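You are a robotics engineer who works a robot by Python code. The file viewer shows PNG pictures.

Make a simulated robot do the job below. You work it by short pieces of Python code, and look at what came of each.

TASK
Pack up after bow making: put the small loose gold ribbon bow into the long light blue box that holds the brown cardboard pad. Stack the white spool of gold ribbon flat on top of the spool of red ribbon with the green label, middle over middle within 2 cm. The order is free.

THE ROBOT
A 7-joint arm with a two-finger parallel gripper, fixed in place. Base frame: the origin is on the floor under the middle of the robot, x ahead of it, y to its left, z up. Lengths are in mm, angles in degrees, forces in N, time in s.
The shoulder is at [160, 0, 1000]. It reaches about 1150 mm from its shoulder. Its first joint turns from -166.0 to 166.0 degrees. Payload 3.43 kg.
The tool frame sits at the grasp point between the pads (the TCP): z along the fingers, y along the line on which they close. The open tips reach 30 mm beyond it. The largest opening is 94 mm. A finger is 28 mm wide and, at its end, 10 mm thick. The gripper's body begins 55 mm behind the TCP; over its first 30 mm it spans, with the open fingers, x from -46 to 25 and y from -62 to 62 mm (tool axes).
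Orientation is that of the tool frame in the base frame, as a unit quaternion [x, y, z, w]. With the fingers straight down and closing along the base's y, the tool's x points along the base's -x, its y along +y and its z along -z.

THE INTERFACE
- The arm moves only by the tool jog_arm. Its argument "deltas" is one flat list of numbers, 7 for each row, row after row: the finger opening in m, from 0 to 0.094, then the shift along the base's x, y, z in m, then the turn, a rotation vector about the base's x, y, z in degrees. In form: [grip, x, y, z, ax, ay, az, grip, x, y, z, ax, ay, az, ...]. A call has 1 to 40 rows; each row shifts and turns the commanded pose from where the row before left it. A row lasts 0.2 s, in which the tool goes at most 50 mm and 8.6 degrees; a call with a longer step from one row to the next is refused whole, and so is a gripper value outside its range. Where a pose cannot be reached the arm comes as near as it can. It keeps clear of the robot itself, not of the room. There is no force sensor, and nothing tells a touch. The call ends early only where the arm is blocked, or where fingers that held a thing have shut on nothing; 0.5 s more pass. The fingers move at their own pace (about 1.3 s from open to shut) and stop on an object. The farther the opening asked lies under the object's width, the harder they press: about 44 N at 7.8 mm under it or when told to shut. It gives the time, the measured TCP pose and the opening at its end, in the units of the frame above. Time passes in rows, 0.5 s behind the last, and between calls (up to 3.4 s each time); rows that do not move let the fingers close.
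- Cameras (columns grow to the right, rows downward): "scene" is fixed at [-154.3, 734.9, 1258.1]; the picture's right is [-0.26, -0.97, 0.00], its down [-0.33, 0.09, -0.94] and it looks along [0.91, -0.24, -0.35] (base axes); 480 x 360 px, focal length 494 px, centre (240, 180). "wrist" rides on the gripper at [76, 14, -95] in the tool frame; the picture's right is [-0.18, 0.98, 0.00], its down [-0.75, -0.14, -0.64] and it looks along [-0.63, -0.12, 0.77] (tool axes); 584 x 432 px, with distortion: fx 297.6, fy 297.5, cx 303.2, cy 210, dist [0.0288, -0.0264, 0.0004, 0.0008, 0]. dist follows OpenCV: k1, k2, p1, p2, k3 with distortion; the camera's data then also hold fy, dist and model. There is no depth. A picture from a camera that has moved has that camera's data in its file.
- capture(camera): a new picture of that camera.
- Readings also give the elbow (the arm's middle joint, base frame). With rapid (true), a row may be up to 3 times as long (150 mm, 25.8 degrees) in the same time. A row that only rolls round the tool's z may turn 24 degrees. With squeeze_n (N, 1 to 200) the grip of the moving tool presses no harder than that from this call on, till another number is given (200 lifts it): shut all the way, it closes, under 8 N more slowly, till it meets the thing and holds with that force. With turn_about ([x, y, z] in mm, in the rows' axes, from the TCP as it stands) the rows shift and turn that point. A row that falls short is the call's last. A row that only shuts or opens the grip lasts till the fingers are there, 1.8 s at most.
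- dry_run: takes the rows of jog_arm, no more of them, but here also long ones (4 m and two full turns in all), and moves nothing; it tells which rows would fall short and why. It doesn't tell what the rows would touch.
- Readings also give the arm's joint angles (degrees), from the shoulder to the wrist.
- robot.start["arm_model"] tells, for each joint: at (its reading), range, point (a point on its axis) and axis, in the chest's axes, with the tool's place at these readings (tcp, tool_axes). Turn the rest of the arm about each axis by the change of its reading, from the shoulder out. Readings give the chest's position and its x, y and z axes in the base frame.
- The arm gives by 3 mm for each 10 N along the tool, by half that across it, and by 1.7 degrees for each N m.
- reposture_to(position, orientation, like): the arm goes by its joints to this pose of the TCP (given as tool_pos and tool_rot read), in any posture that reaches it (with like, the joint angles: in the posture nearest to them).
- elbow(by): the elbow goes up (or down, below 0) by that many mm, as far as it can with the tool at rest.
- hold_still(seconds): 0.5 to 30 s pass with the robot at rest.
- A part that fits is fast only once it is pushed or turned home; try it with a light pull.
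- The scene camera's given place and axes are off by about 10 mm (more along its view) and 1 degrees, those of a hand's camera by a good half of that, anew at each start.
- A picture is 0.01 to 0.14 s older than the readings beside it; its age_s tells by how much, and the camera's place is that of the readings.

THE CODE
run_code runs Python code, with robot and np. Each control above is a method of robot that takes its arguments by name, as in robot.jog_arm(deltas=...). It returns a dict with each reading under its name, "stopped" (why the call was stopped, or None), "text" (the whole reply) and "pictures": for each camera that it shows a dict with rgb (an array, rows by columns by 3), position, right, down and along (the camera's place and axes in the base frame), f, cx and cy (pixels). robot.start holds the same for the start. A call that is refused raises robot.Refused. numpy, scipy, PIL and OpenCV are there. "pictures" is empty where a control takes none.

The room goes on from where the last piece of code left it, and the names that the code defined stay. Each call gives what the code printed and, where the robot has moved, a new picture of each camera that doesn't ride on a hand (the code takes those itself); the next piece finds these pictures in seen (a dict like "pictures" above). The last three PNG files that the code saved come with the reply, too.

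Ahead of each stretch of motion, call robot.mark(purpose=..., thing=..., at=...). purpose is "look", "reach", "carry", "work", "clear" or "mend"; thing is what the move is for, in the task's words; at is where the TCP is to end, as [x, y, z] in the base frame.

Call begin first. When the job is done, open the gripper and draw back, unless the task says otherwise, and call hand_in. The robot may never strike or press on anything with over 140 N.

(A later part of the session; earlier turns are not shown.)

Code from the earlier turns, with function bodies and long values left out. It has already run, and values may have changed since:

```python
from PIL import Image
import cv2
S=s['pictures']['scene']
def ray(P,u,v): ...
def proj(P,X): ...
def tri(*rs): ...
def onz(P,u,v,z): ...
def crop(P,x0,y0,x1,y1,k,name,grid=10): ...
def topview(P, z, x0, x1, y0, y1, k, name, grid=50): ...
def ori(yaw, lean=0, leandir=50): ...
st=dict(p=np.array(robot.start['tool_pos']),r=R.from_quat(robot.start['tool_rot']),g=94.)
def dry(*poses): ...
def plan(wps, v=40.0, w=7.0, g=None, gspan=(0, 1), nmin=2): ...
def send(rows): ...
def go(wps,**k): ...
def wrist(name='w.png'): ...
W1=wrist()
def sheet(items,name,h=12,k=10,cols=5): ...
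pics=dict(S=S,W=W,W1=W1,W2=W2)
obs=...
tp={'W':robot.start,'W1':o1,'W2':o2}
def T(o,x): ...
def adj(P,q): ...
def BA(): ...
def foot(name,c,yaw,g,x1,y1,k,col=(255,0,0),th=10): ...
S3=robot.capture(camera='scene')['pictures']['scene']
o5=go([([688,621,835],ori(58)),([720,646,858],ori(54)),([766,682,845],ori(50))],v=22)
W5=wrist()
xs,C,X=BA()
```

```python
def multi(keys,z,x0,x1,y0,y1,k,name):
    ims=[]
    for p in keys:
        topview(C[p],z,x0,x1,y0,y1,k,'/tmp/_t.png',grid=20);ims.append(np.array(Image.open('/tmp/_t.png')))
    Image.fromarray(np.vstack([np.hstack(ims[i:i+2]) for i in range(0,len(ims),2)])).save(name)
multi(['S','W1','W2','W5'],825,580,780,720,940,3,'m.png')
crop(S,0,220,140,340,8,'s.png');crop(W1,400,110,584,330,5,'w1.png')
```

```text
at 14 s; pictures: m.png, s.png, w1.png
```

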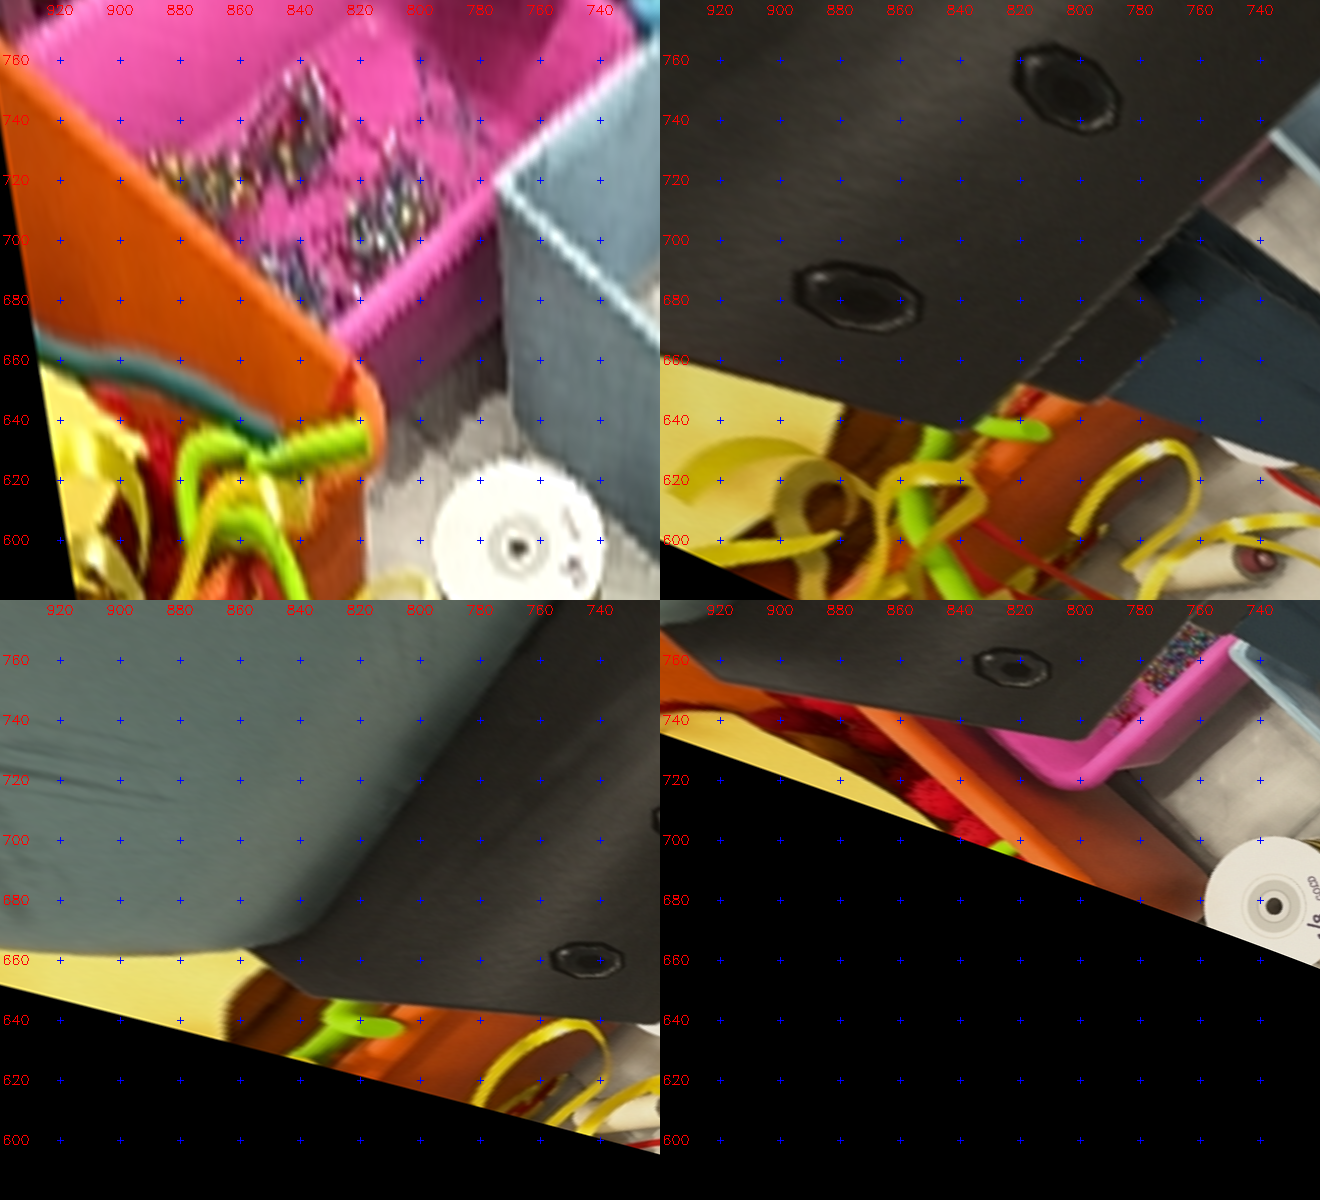

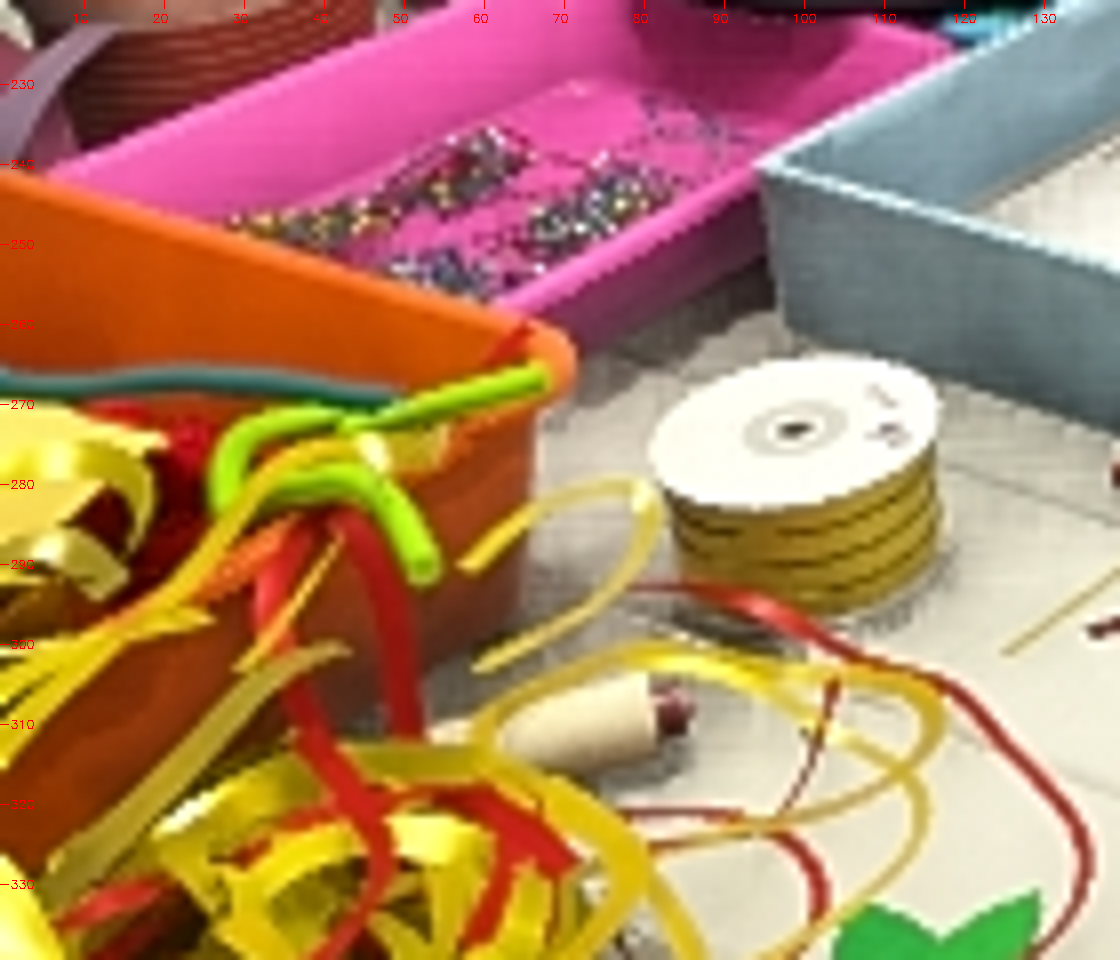

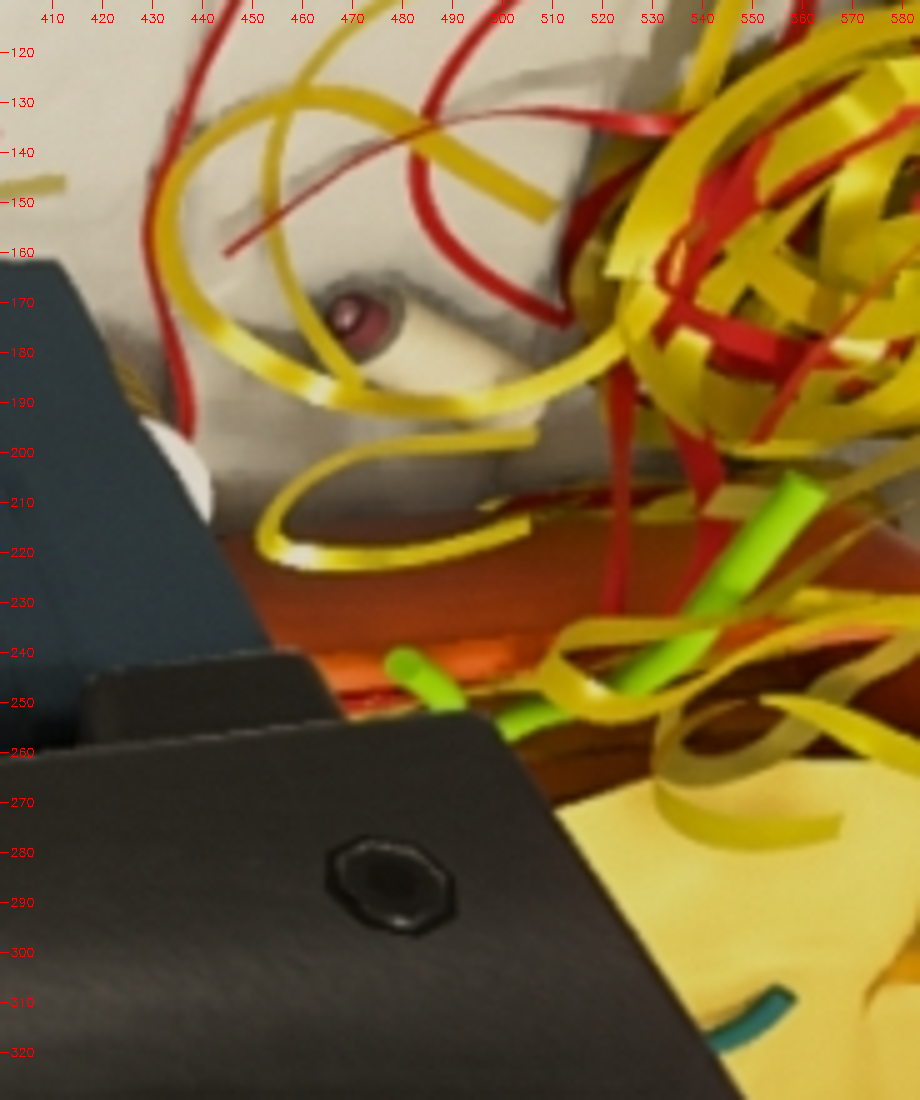

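```python
wp=[([767,684,838],ori(50)),([725,722,866],ori(88)),([668,770,850],ori(126))]
rows,_,_,_=plan(wp,v=28,w=7.5,g=82,gspan=(.35,.85))
print(robot.dry_run(deltas=[float(x) for x in rows.ravel()])['text'])
print(np.c_[rows[:,0]*1000,st['p']+np.cumsum(rows[:,1:4],0)*1000,50+np.cumsum(rows[:,6])])
robot.mark(purpose='reach',thing='white spool of gold ribbon',at=[669,772,788])
o8=go(wp,v=28,w=7.5,g=82,gspan=(.35,.85))
W8=wrist()
```

```text
every row is in reach
[[ 46.  768.  684.  795.2  50. ]
 [ 46.  767.7 684.  816.1  50. ]
 [ 46.  767.1 684.  837.4  50. ]
 [ 46.  764.4 685.9 846.3  56.5]
 [ 46.  758.2 691.5 853.7  63.5]
 [ 49.6 749.6 699.4 859.5  70.4]
 [ 54.4 739.8 708.6 863.6  77.4]
 [ 59.2 729.9 717.6 865.7  84.3]
 [ 64.  720.8 725.7 865.9  91.3]
 [ 68.8 711.3 733.8 865.2  98.2]
 [ 73.6 701.3 742.4 863.4 105.2]
 [ 78.4 690.7 751.2 860.4 112.1]
 [ 82.  679.6 760.5 856.  119.1]
 [ 82.  671.9 766.8 852.2 123.7]
 [ 82.  668.  770.  850.  126. ]]
stopped None pos [668.5, 770.5, 847.5] rot [0.891, -0.455, 0.002, 0.001] w 81.5 j [-52.2, 71.4, 16.5, 33.6, -16.2, 76.4, -64.3] t 17.0
err [ 0.5  0.5 -2.5] [-0.2 -0.2 -0.1]
at 17 s; pictures: scene, w.png
```

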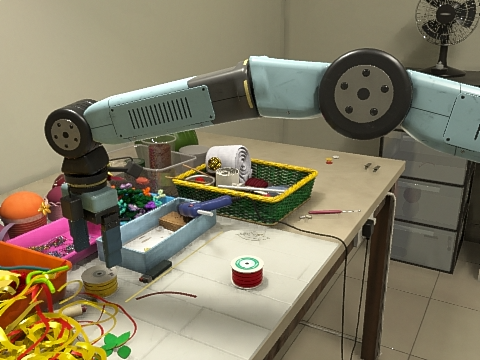

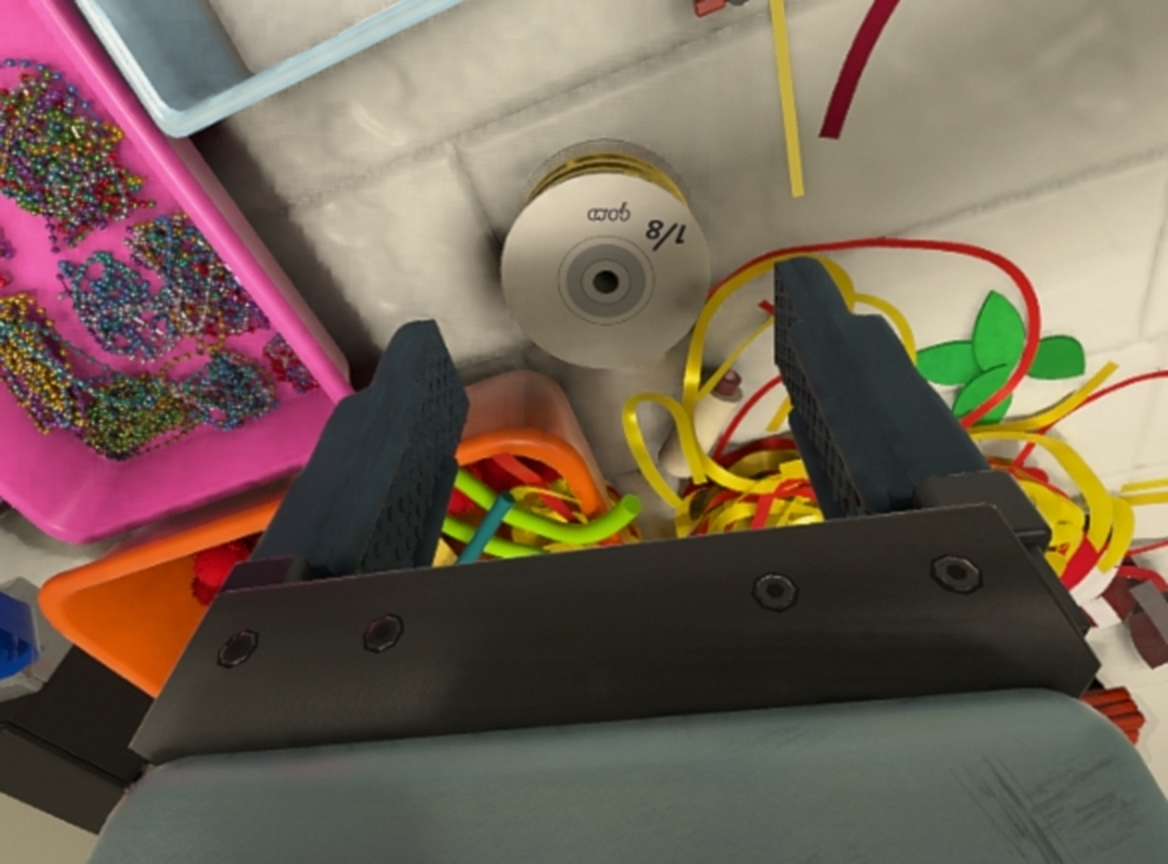

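```python
pics['W8']=W8;tp['W8']=o8
obs['gold'].append(('W8',302.5,140.5));obs['sk1'].append(('W8',398.5,98));obs['cord2'].append(('W8',414.3,68.5))
obs['green']=[('S',67,266.3),('W1',480,242.5),('W2',554,317)]
xs,C,X=BA()
topview(C['W8'],X['gold'][2],590,750,690,860,5,'t.png',grid=10);foot('t.png',X['gold'][:2],128,82,750,860,5,th=15)
topview(C['W8'],757,590,750,690,860,5,'t1.png',grid=10);foot('t1.png',X['gold'][:2],128,82,750,860,5)
```

```text
cost 16.455436378732863 200
[6.73, -2.11, 17.26, -0.91, -0.05, 1.05, -1.11, 1.3, -7.56, 0.34, 0.14, -0.07, 13.19, 0.75, 749.85]
[2.06, 1.61, 3.86, 0.14, 0.17, 0.23, 0.55, 0.55, 1.12, 0.16, 0.16, 0.21, 0.27, 0.32, 1.05]
red [621.7 509.9 785.4] [0.9 0.8 1.6]
bow [686.5 619.9 752.9] [0.7 0.7 1.5]
cord [596.3 610.2 750.4] [0.6 0.5 1.1]
cord2 [619.7 713.2 750.4] [0.5 0.7 1.1]
boxtop [692.1 691.1 796.6] [0.6 0.7 1.2]
sk1 [617.2 731.9 750.3] [0.6 0.7 1.1]
sk2 [828.6 506.4 750.3] [1.8 1.  1.2]
glue [728.8 551.8 842.1] [2.5 0.6 2.4]
btn [828.6 576.2 821.2] [1.7 0.8 1.5]
lred [672.2 700.2 757.8] [0.6 0.7 1.3]
tail1 [674.3 611.9 748.9] [1.1 1.1 3.1]
tail2 [684.1 605.8 748.4] [1.4 1.2 3.8]
loop [699.6 624.6 757.5] [1.3 1.2 2.7]
gold [668.5 771.3 784.3] [0.6 0.9 1.4]
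green [638.6 819.1 823.6] [0.9 1.3 1.2]
at 17 s; pictures: t.png, t1.png
```

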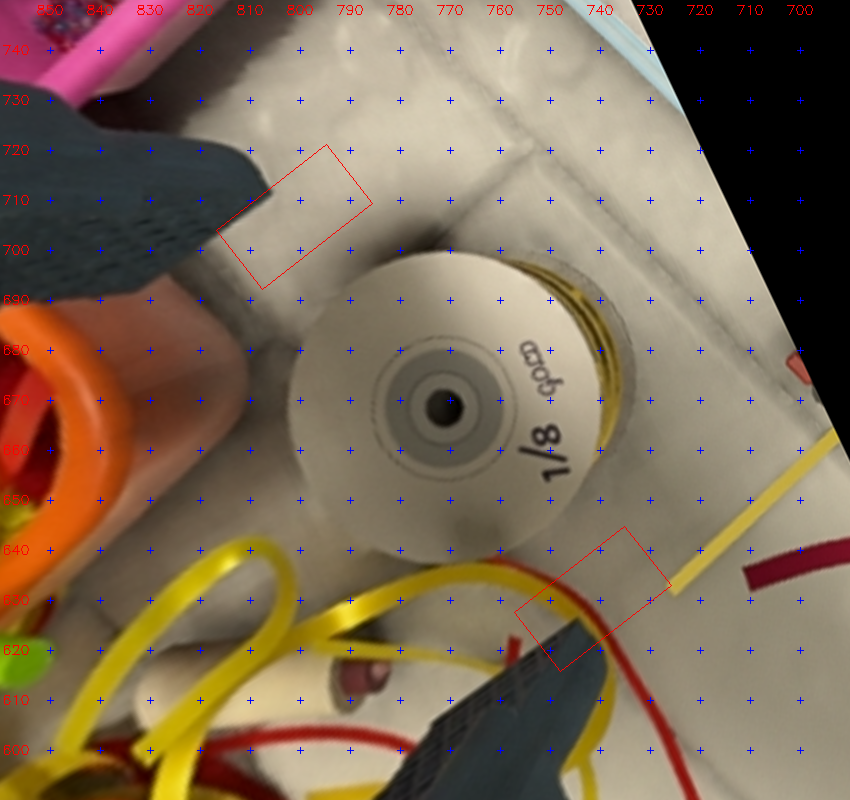

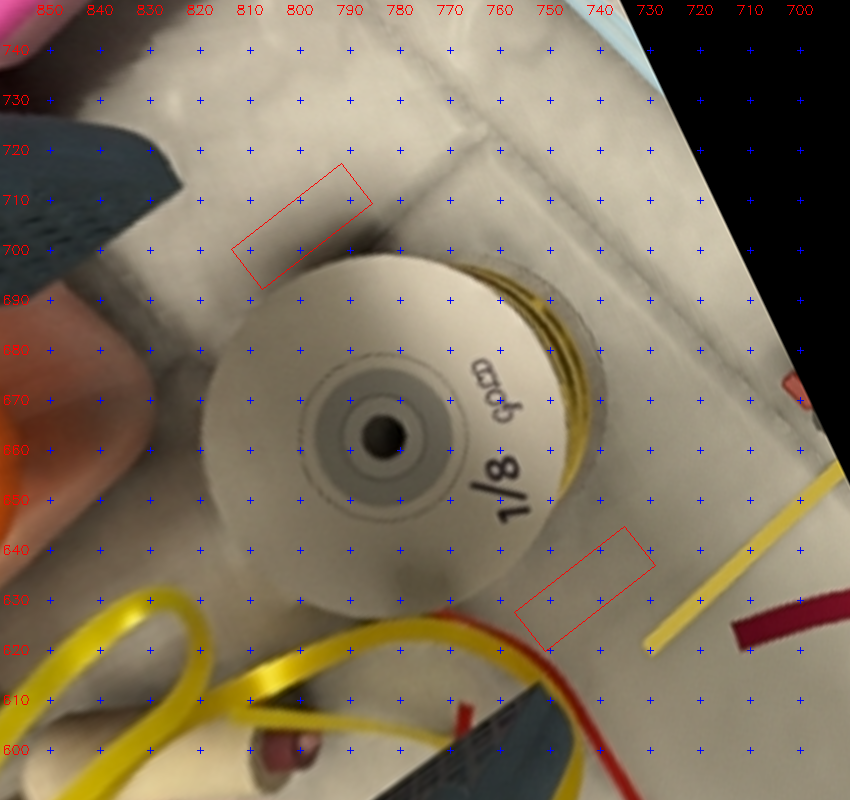

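```python
robot.mark(purpose='reach',thing='white spool of gold ribbon',at=[668.5,771.3,788])
o9=go([([668,770.3,790],ori(133))],g=78,v=20,gspan=(0,.2))
W9=wrist('w0.png')
assert o9['stopped'] is None and np.linalg.norm(np.array(o9['tool_pos'])-[668.5,771.3,788])<4
o10=robot.jog_arm(deltas=[0,0,0,0,0,0,0],squeeze_n=14); print(o10['text']); st['g']=0.
W10=wrist()
```

```text
stopped None pos [668.3, 771.9, 788.6] rot [0.917, -0.399, -0.002, 0.002] w 77.5 j [-51.9, 75.0, 17.2, 34.2, -17.3, 72.6, -71.1] t 18.7
err [ 0.3  1.6 -1.4] [-0.1  0.3 -0. ]
clock: 20.3
tool_pos: [668.8, 771.9, 789.0]
tool_rot: [0.917, -0.399, 0.0, 0.001]
width: 62.4
joint angles: [-51.8, 74.7, 17.1, 34.6, -17.4, 72.1, -71.0]
elbow: [454.3, 393.9, 1094.3]
joints allow a turn about the tool's z of: [260.0, -110.0]
chest position: [160.7, 0.3, 997.9]
chest axes: [[1.0, 0.0, -0.0006], [0.0, 1.0, -0.0001], [0.0006, 0.0001, 1.0]]
at 20 s; pictures: scene, w0.png, w.png
```

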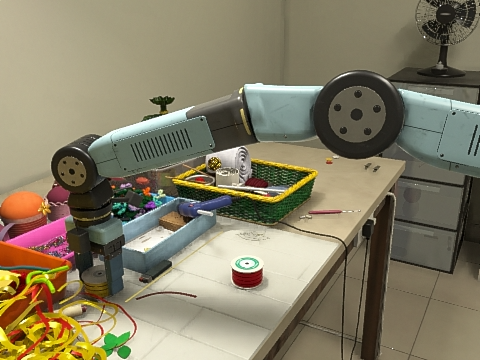

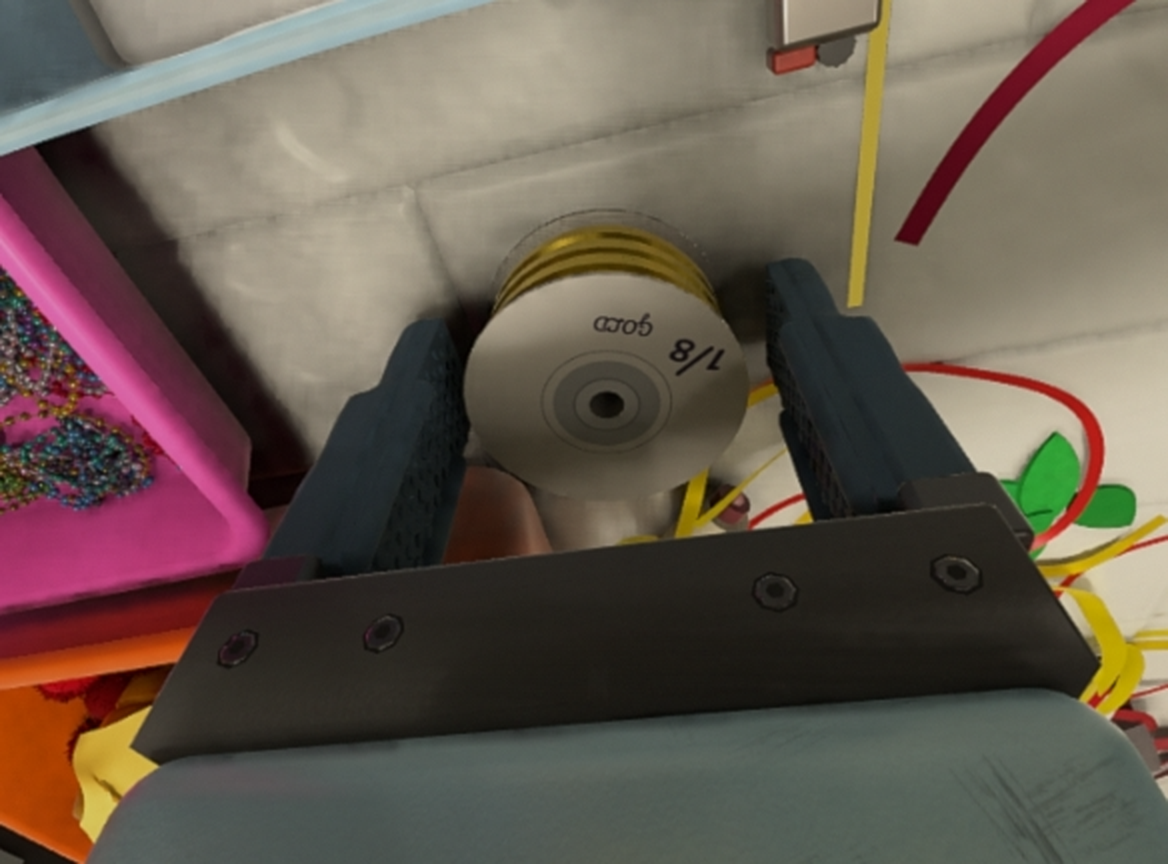

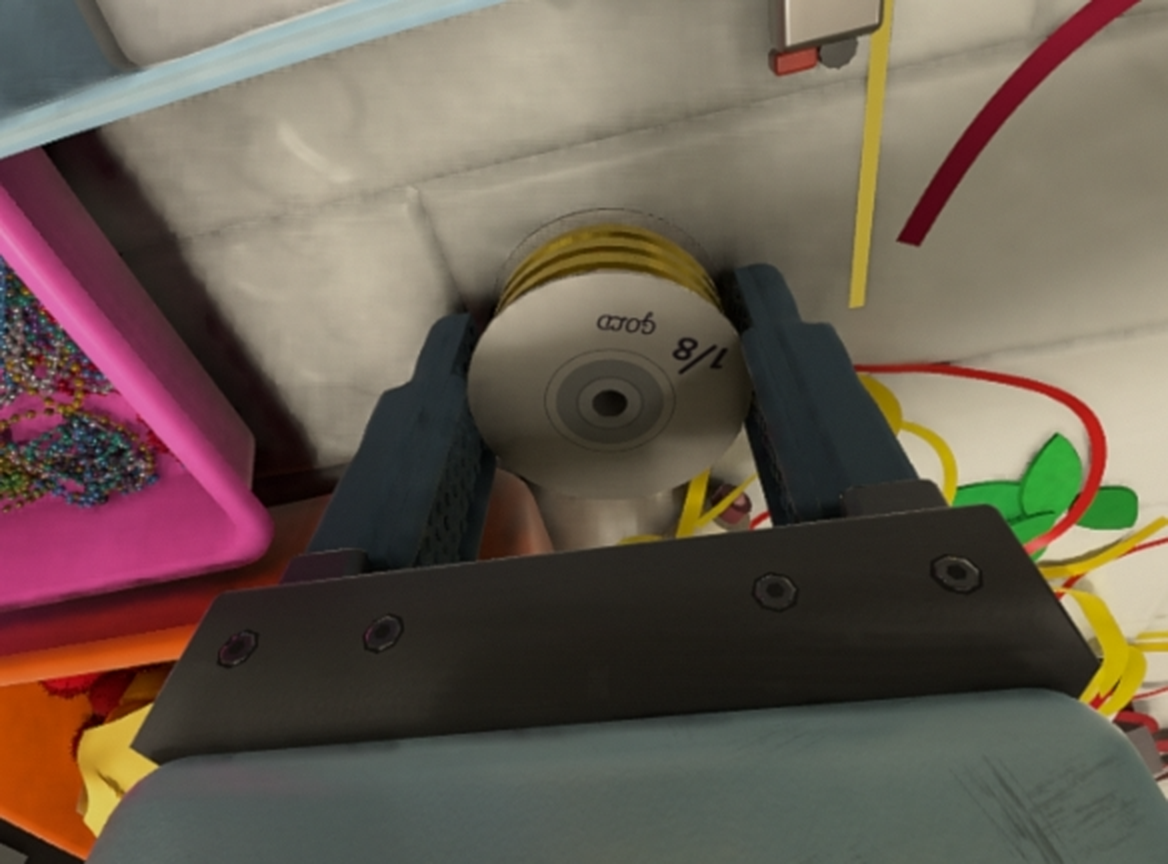

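```python
robot.mark(purpose='carry',thing='white spool of gold ribbon',at=[621.7,510,824])
o11=go([([667,767,842],ori(133)),([654,700,874],ori(130)),([630,555,874],ori(125)),([621.5,509.5,850],ori(123))],v=28)
W11=wrist(); S11=robot.capture(camera='scene')['pictures']['scene']
crop(S11,200,200,300,300,9,'s.png')
```

```text
stopped None pos [621.6, 510.7, 848.1] rot [0.878, -0.479, -0.001, 0.003] w 62.4 j [-36.5, 41.8, 16.3, 96.5, -15.4, 44.2, -62.9] t 23.5
err [ 0.1  1.2 -1.9] [-0.2  0.3 -0.2]
at 24 s; pictures: scene, w.png, s.png
```

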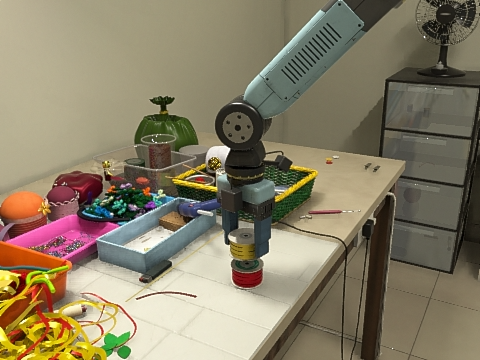

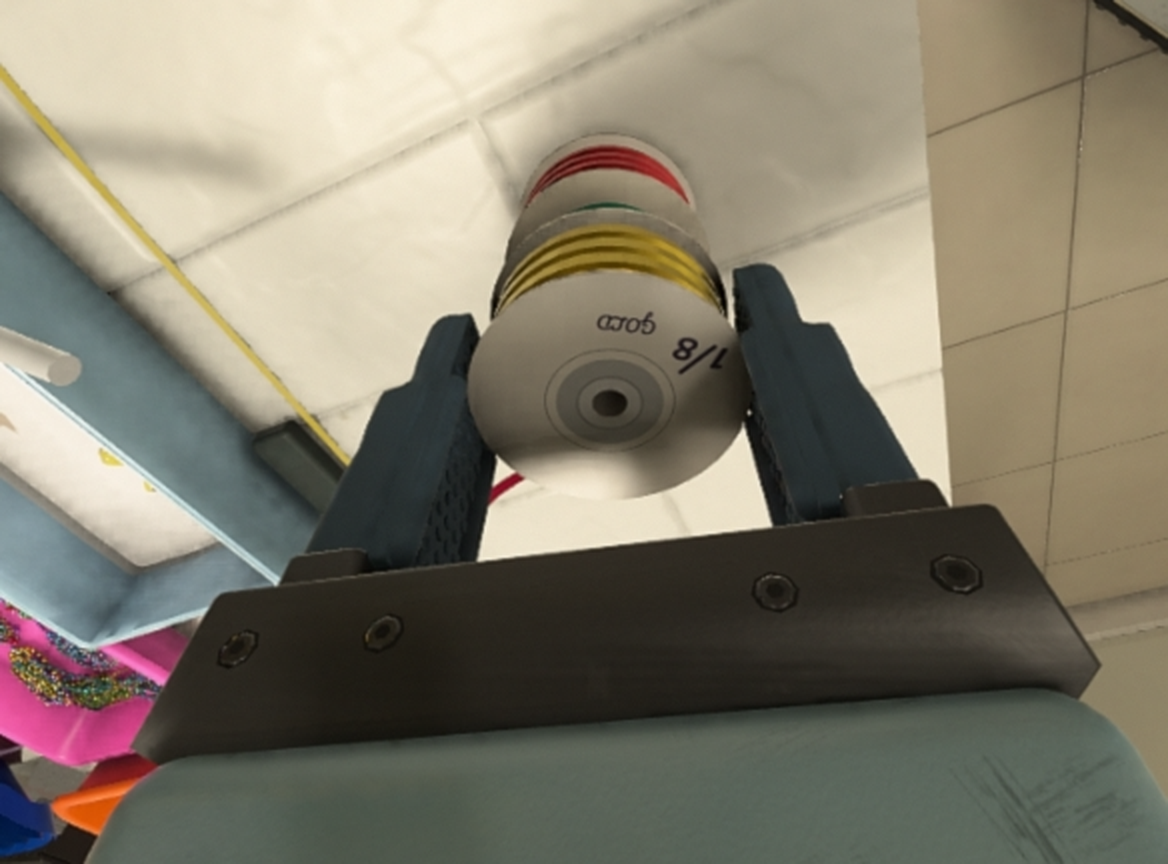

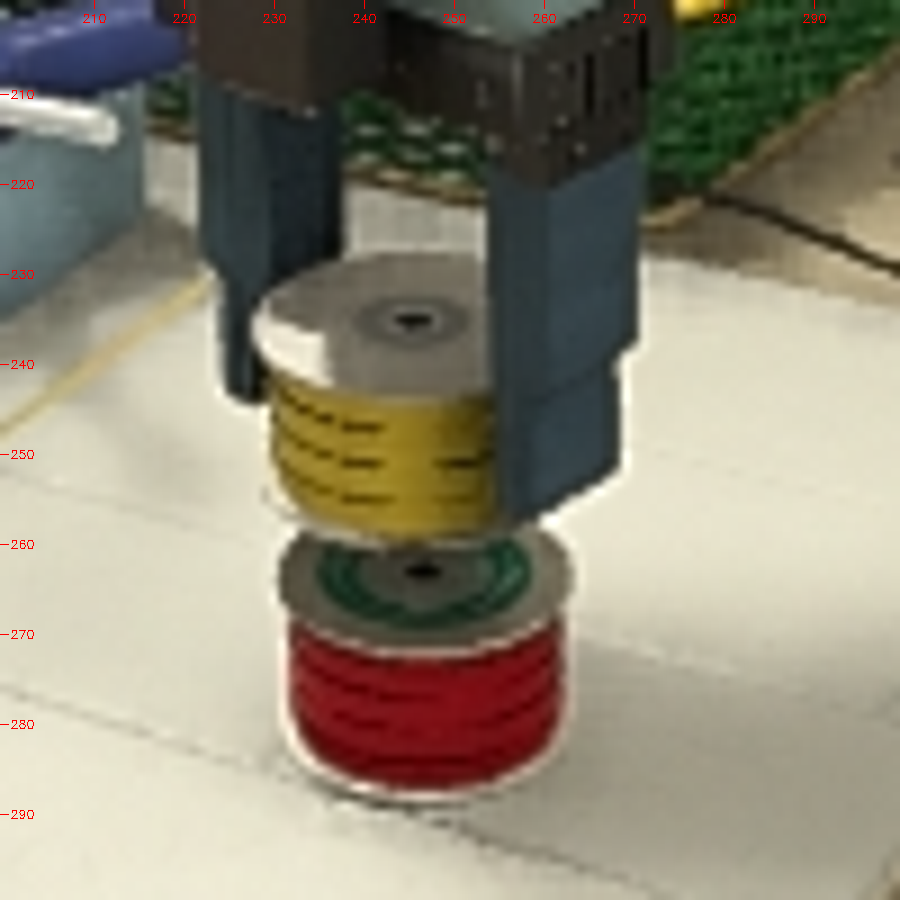

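```python
C11=adj(W11,xs[6:12])
g=tri(ray(C['S'],245.3,235.2),ray(C11,304.5,201.3));print('gold top',g)
a=np.array(Image.fromarray(W11['rgb']).crop((220,50,390,260)).resize((850,1050),Image.BICUBIC))
th=np.linspace(0,2*np.pi,60)
for c,r,col in [(X['red'],31,(0,0,255)),([*X['red'][:2],750.5],31,(0,255,255)),(g[0],31.3,(255,0,255)),(g[0]-[0,0,34],31.3,(0,255,0))]:
    for q in proj(C11,np.array(c)+np.c_[r*np.cos(th),r*np.sin(th),0*th]):
        cv2.circle(a,(int((q[0]-219.5)*5),int((q[1]-49.5)*5)),2,col,-1)
Image.fromarray(a).save('a.png')
```

```text
gold top (array([620.2, 511.4, 843.5]), [np.float64(0.17380542331704288), np.float64(0.17380542331688772)])
at 24 s; pictures: a.png
```

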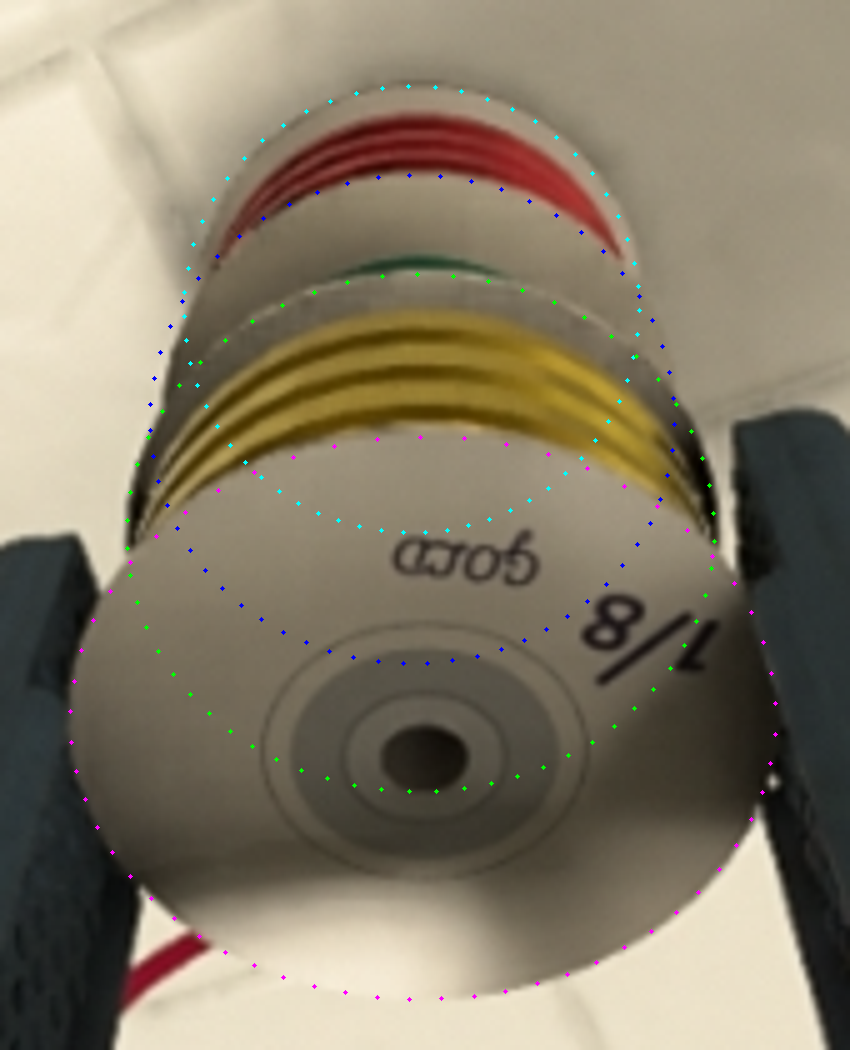

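```python
robot.mark(purpose='carry',thing='white spool of gold ribbon',at=[622.5,509.5,824])
o12=go([(st['p']+[1.2,-1.3,-24.7],ori(123))],v=9)
W12=wrist(); S12=robot.capture(camera='scene')['pictures']['scene']
crop(S12,200,200,300,300,9,'s.png')
```

```text
stopped None pos [623.4, 509.3, 823.5] rot [0.878, -0.478, -0.001, 0.002] w 62.4 j [-36.7, 43.6, 15.7, 96.8, -16.2, 42.1, -62.4] t 24.9
err [ 0.7  1.1 -1.8] [-0.1  0.2 -0.1]
at 25 s; pictures: scene, w.png, s.png
```

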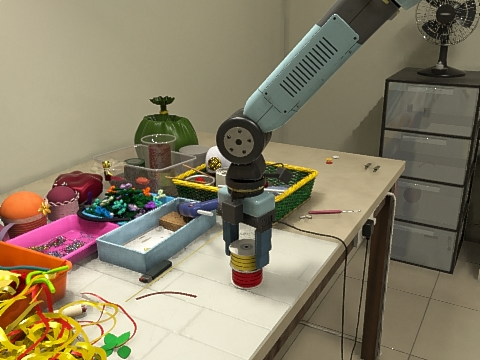

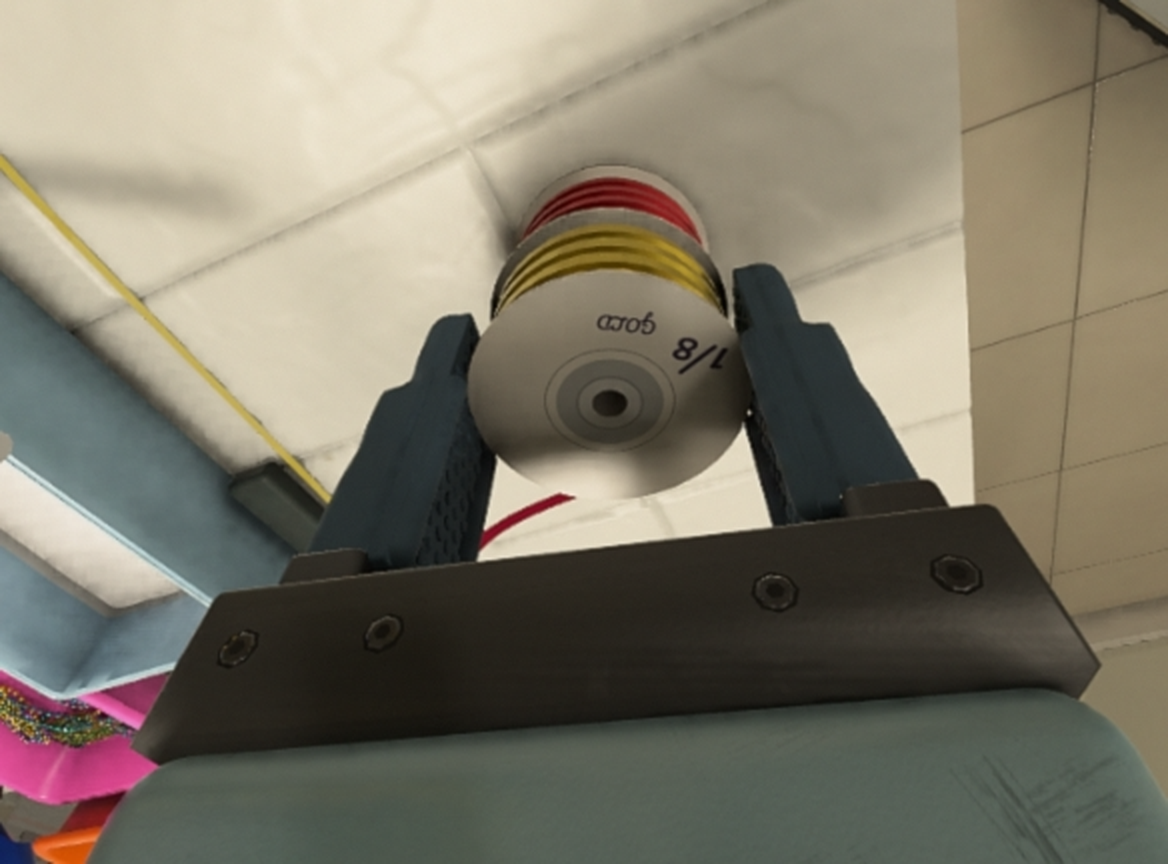

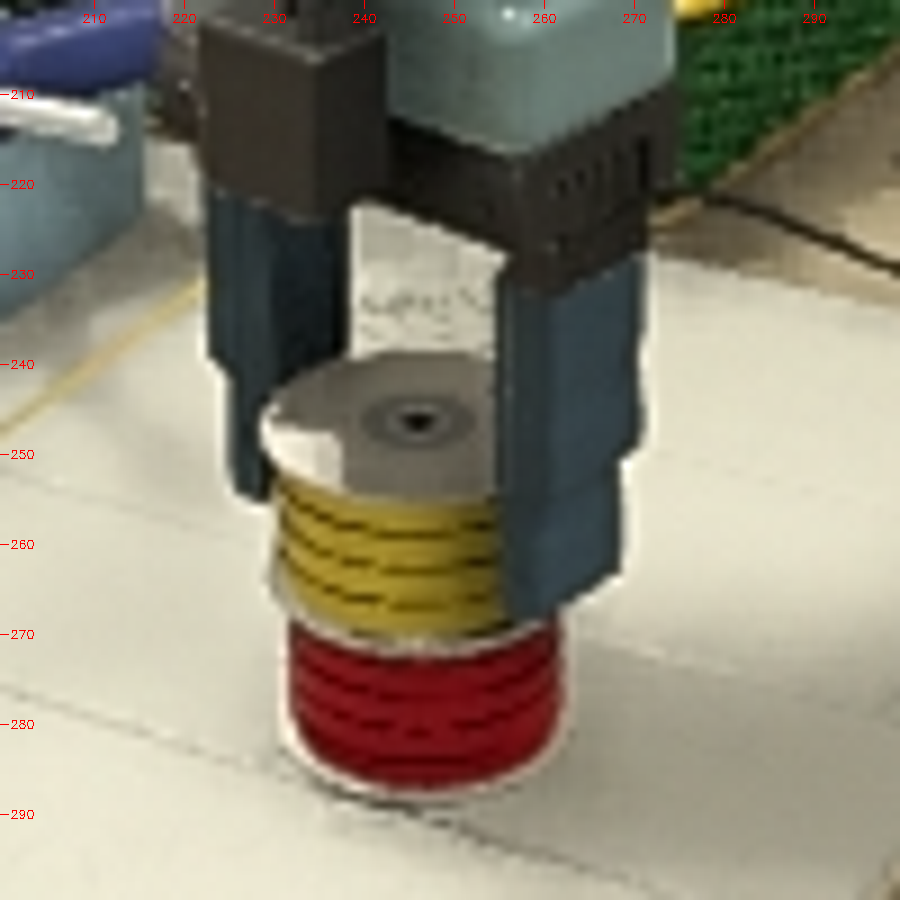

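```python
robot.mark(purpose='clear',thing='white spool of gold ribbon',at=[623,509,965])
st['g']=90.
rows,p,r,g=plan([(st['p']+[0,0,140],ori(123))],v=30)
o13=send(np.vstack([[.09,0,0,0,0,0,0],rows]));st.update(p=p,r=r)
W13=wrist(); S13=robot.capture(camera='scene')['pictures']['scene']
crop(S13,60,180,280,320,6,'s.png')
d=np.abs(S13['rgb'].astype(int)-S['rgb']).max(2)
Image.fromarray(np.clip(d*3,0,255).astype('u1')).resize((960,720)).save('d.png')
```

```text
stopped None pos [623.5, 510.8, 964.5] rot [0.878, -0.478, -0.001, 0.002] w 89.4 j [-35.0, 34.0, 18.2, 93.1, -12.3, 55.1, -65.5] t 27.4
at 27 s; pictures: scene, w.png, s.png, d.png
```

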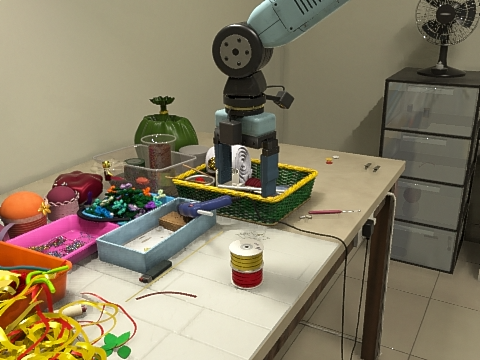

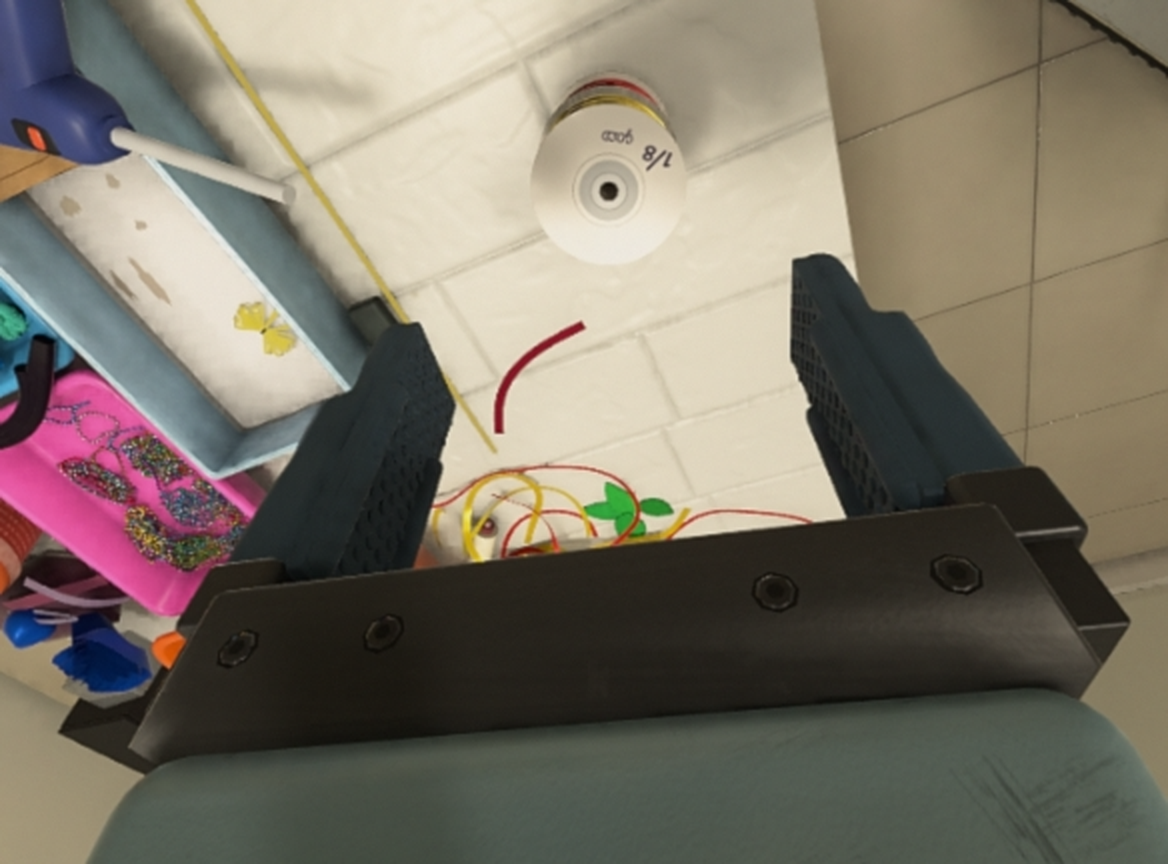

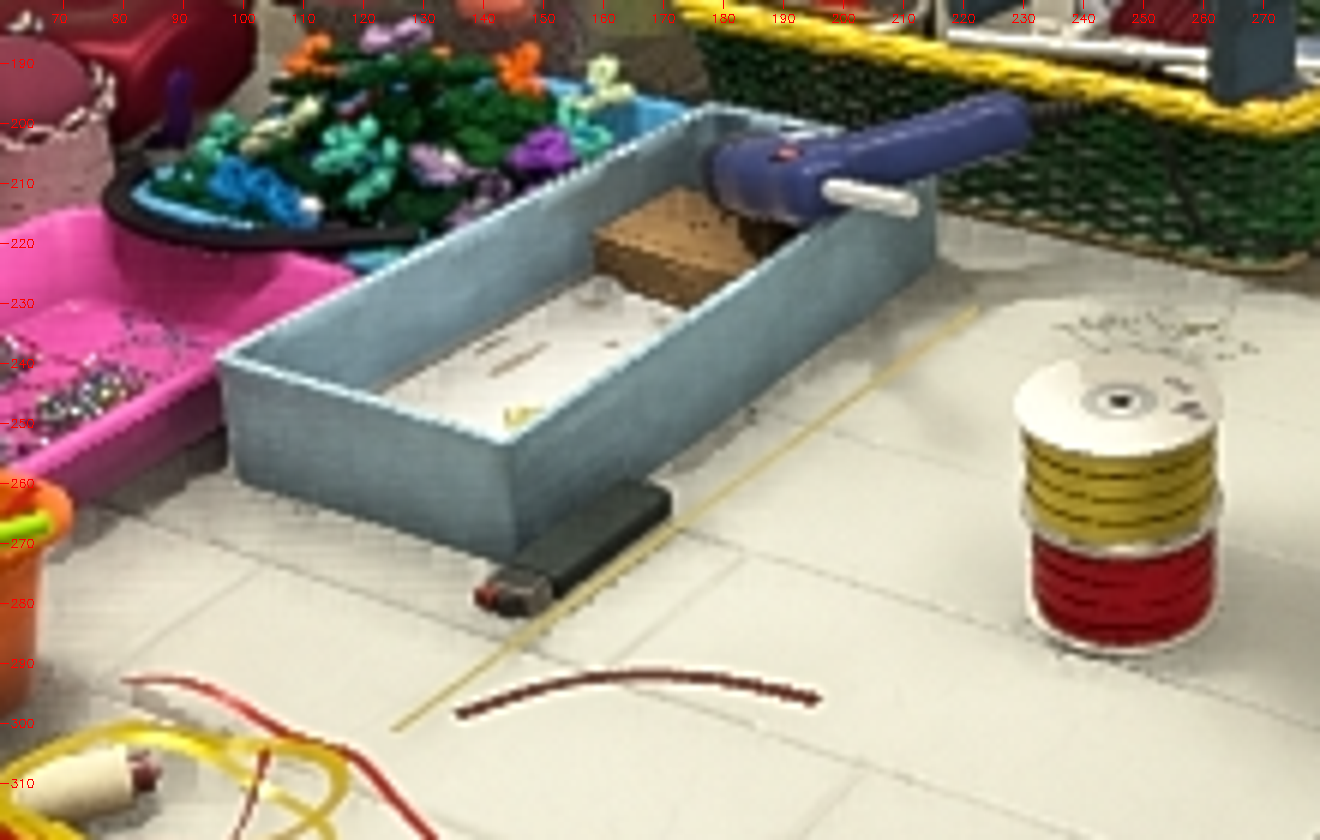

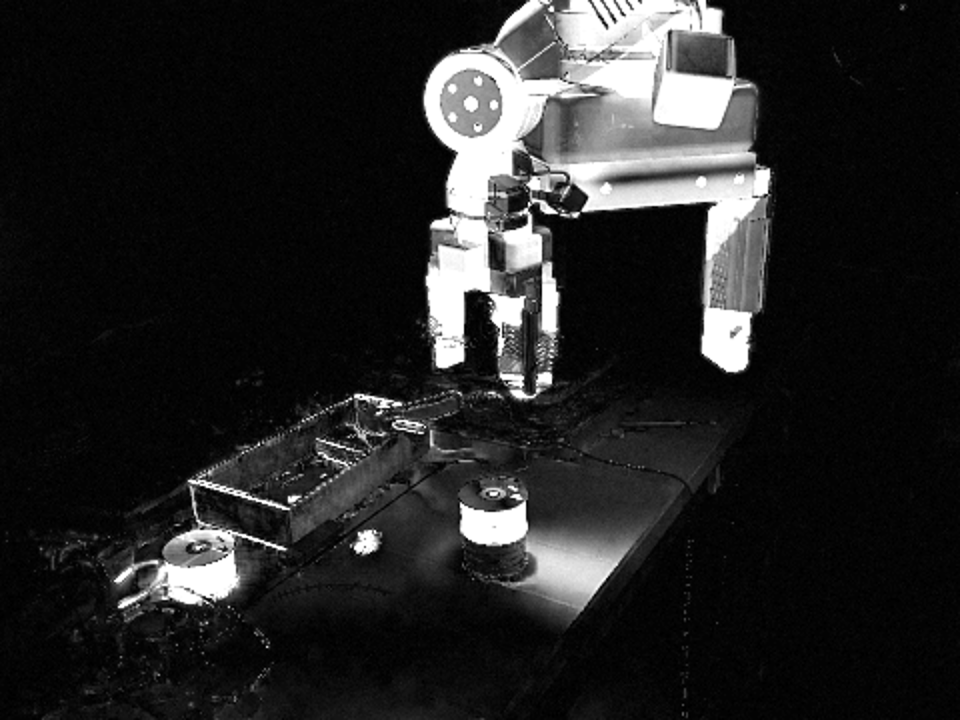

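```python
C13=adj(W13,xs[6:12])
g=tri(ray(C['S'],246.2,246.3),ray(C13,304.3,95.2));print('gold top',g,'red',X['red'])
print('bow',onz(C13,132,165,754))
def cr(P,b,k): return np.array(Image.fromarray(P['rgb']).crop(b).resize(((b[2]-b[0])*k,(b[3]-b[1])*k),Image.BICUBIC))
b=(0,250,140,360)
Image.fromarray(np.vstack([np.hstack([cr(S,b,5),cr(S3,b,5)]),np.hstack([cr(S11,b,5),cr(S13,b,5)])])).save('a.png')
crop(W13,190,210,360,300,7,'w.png')
crop(W8,270,140,440,280,7,'w1.png')
```

```text
gold top (array([622.9, 509.7, 819.5]), [np.float64(0.28028178844164886), np.float64(0.2802817884415078)]) red [621.7 509.9 785.4]
bow [772.5 684.  754. ]
at 27 s; pictures: a.png, w.png, w1.png
```

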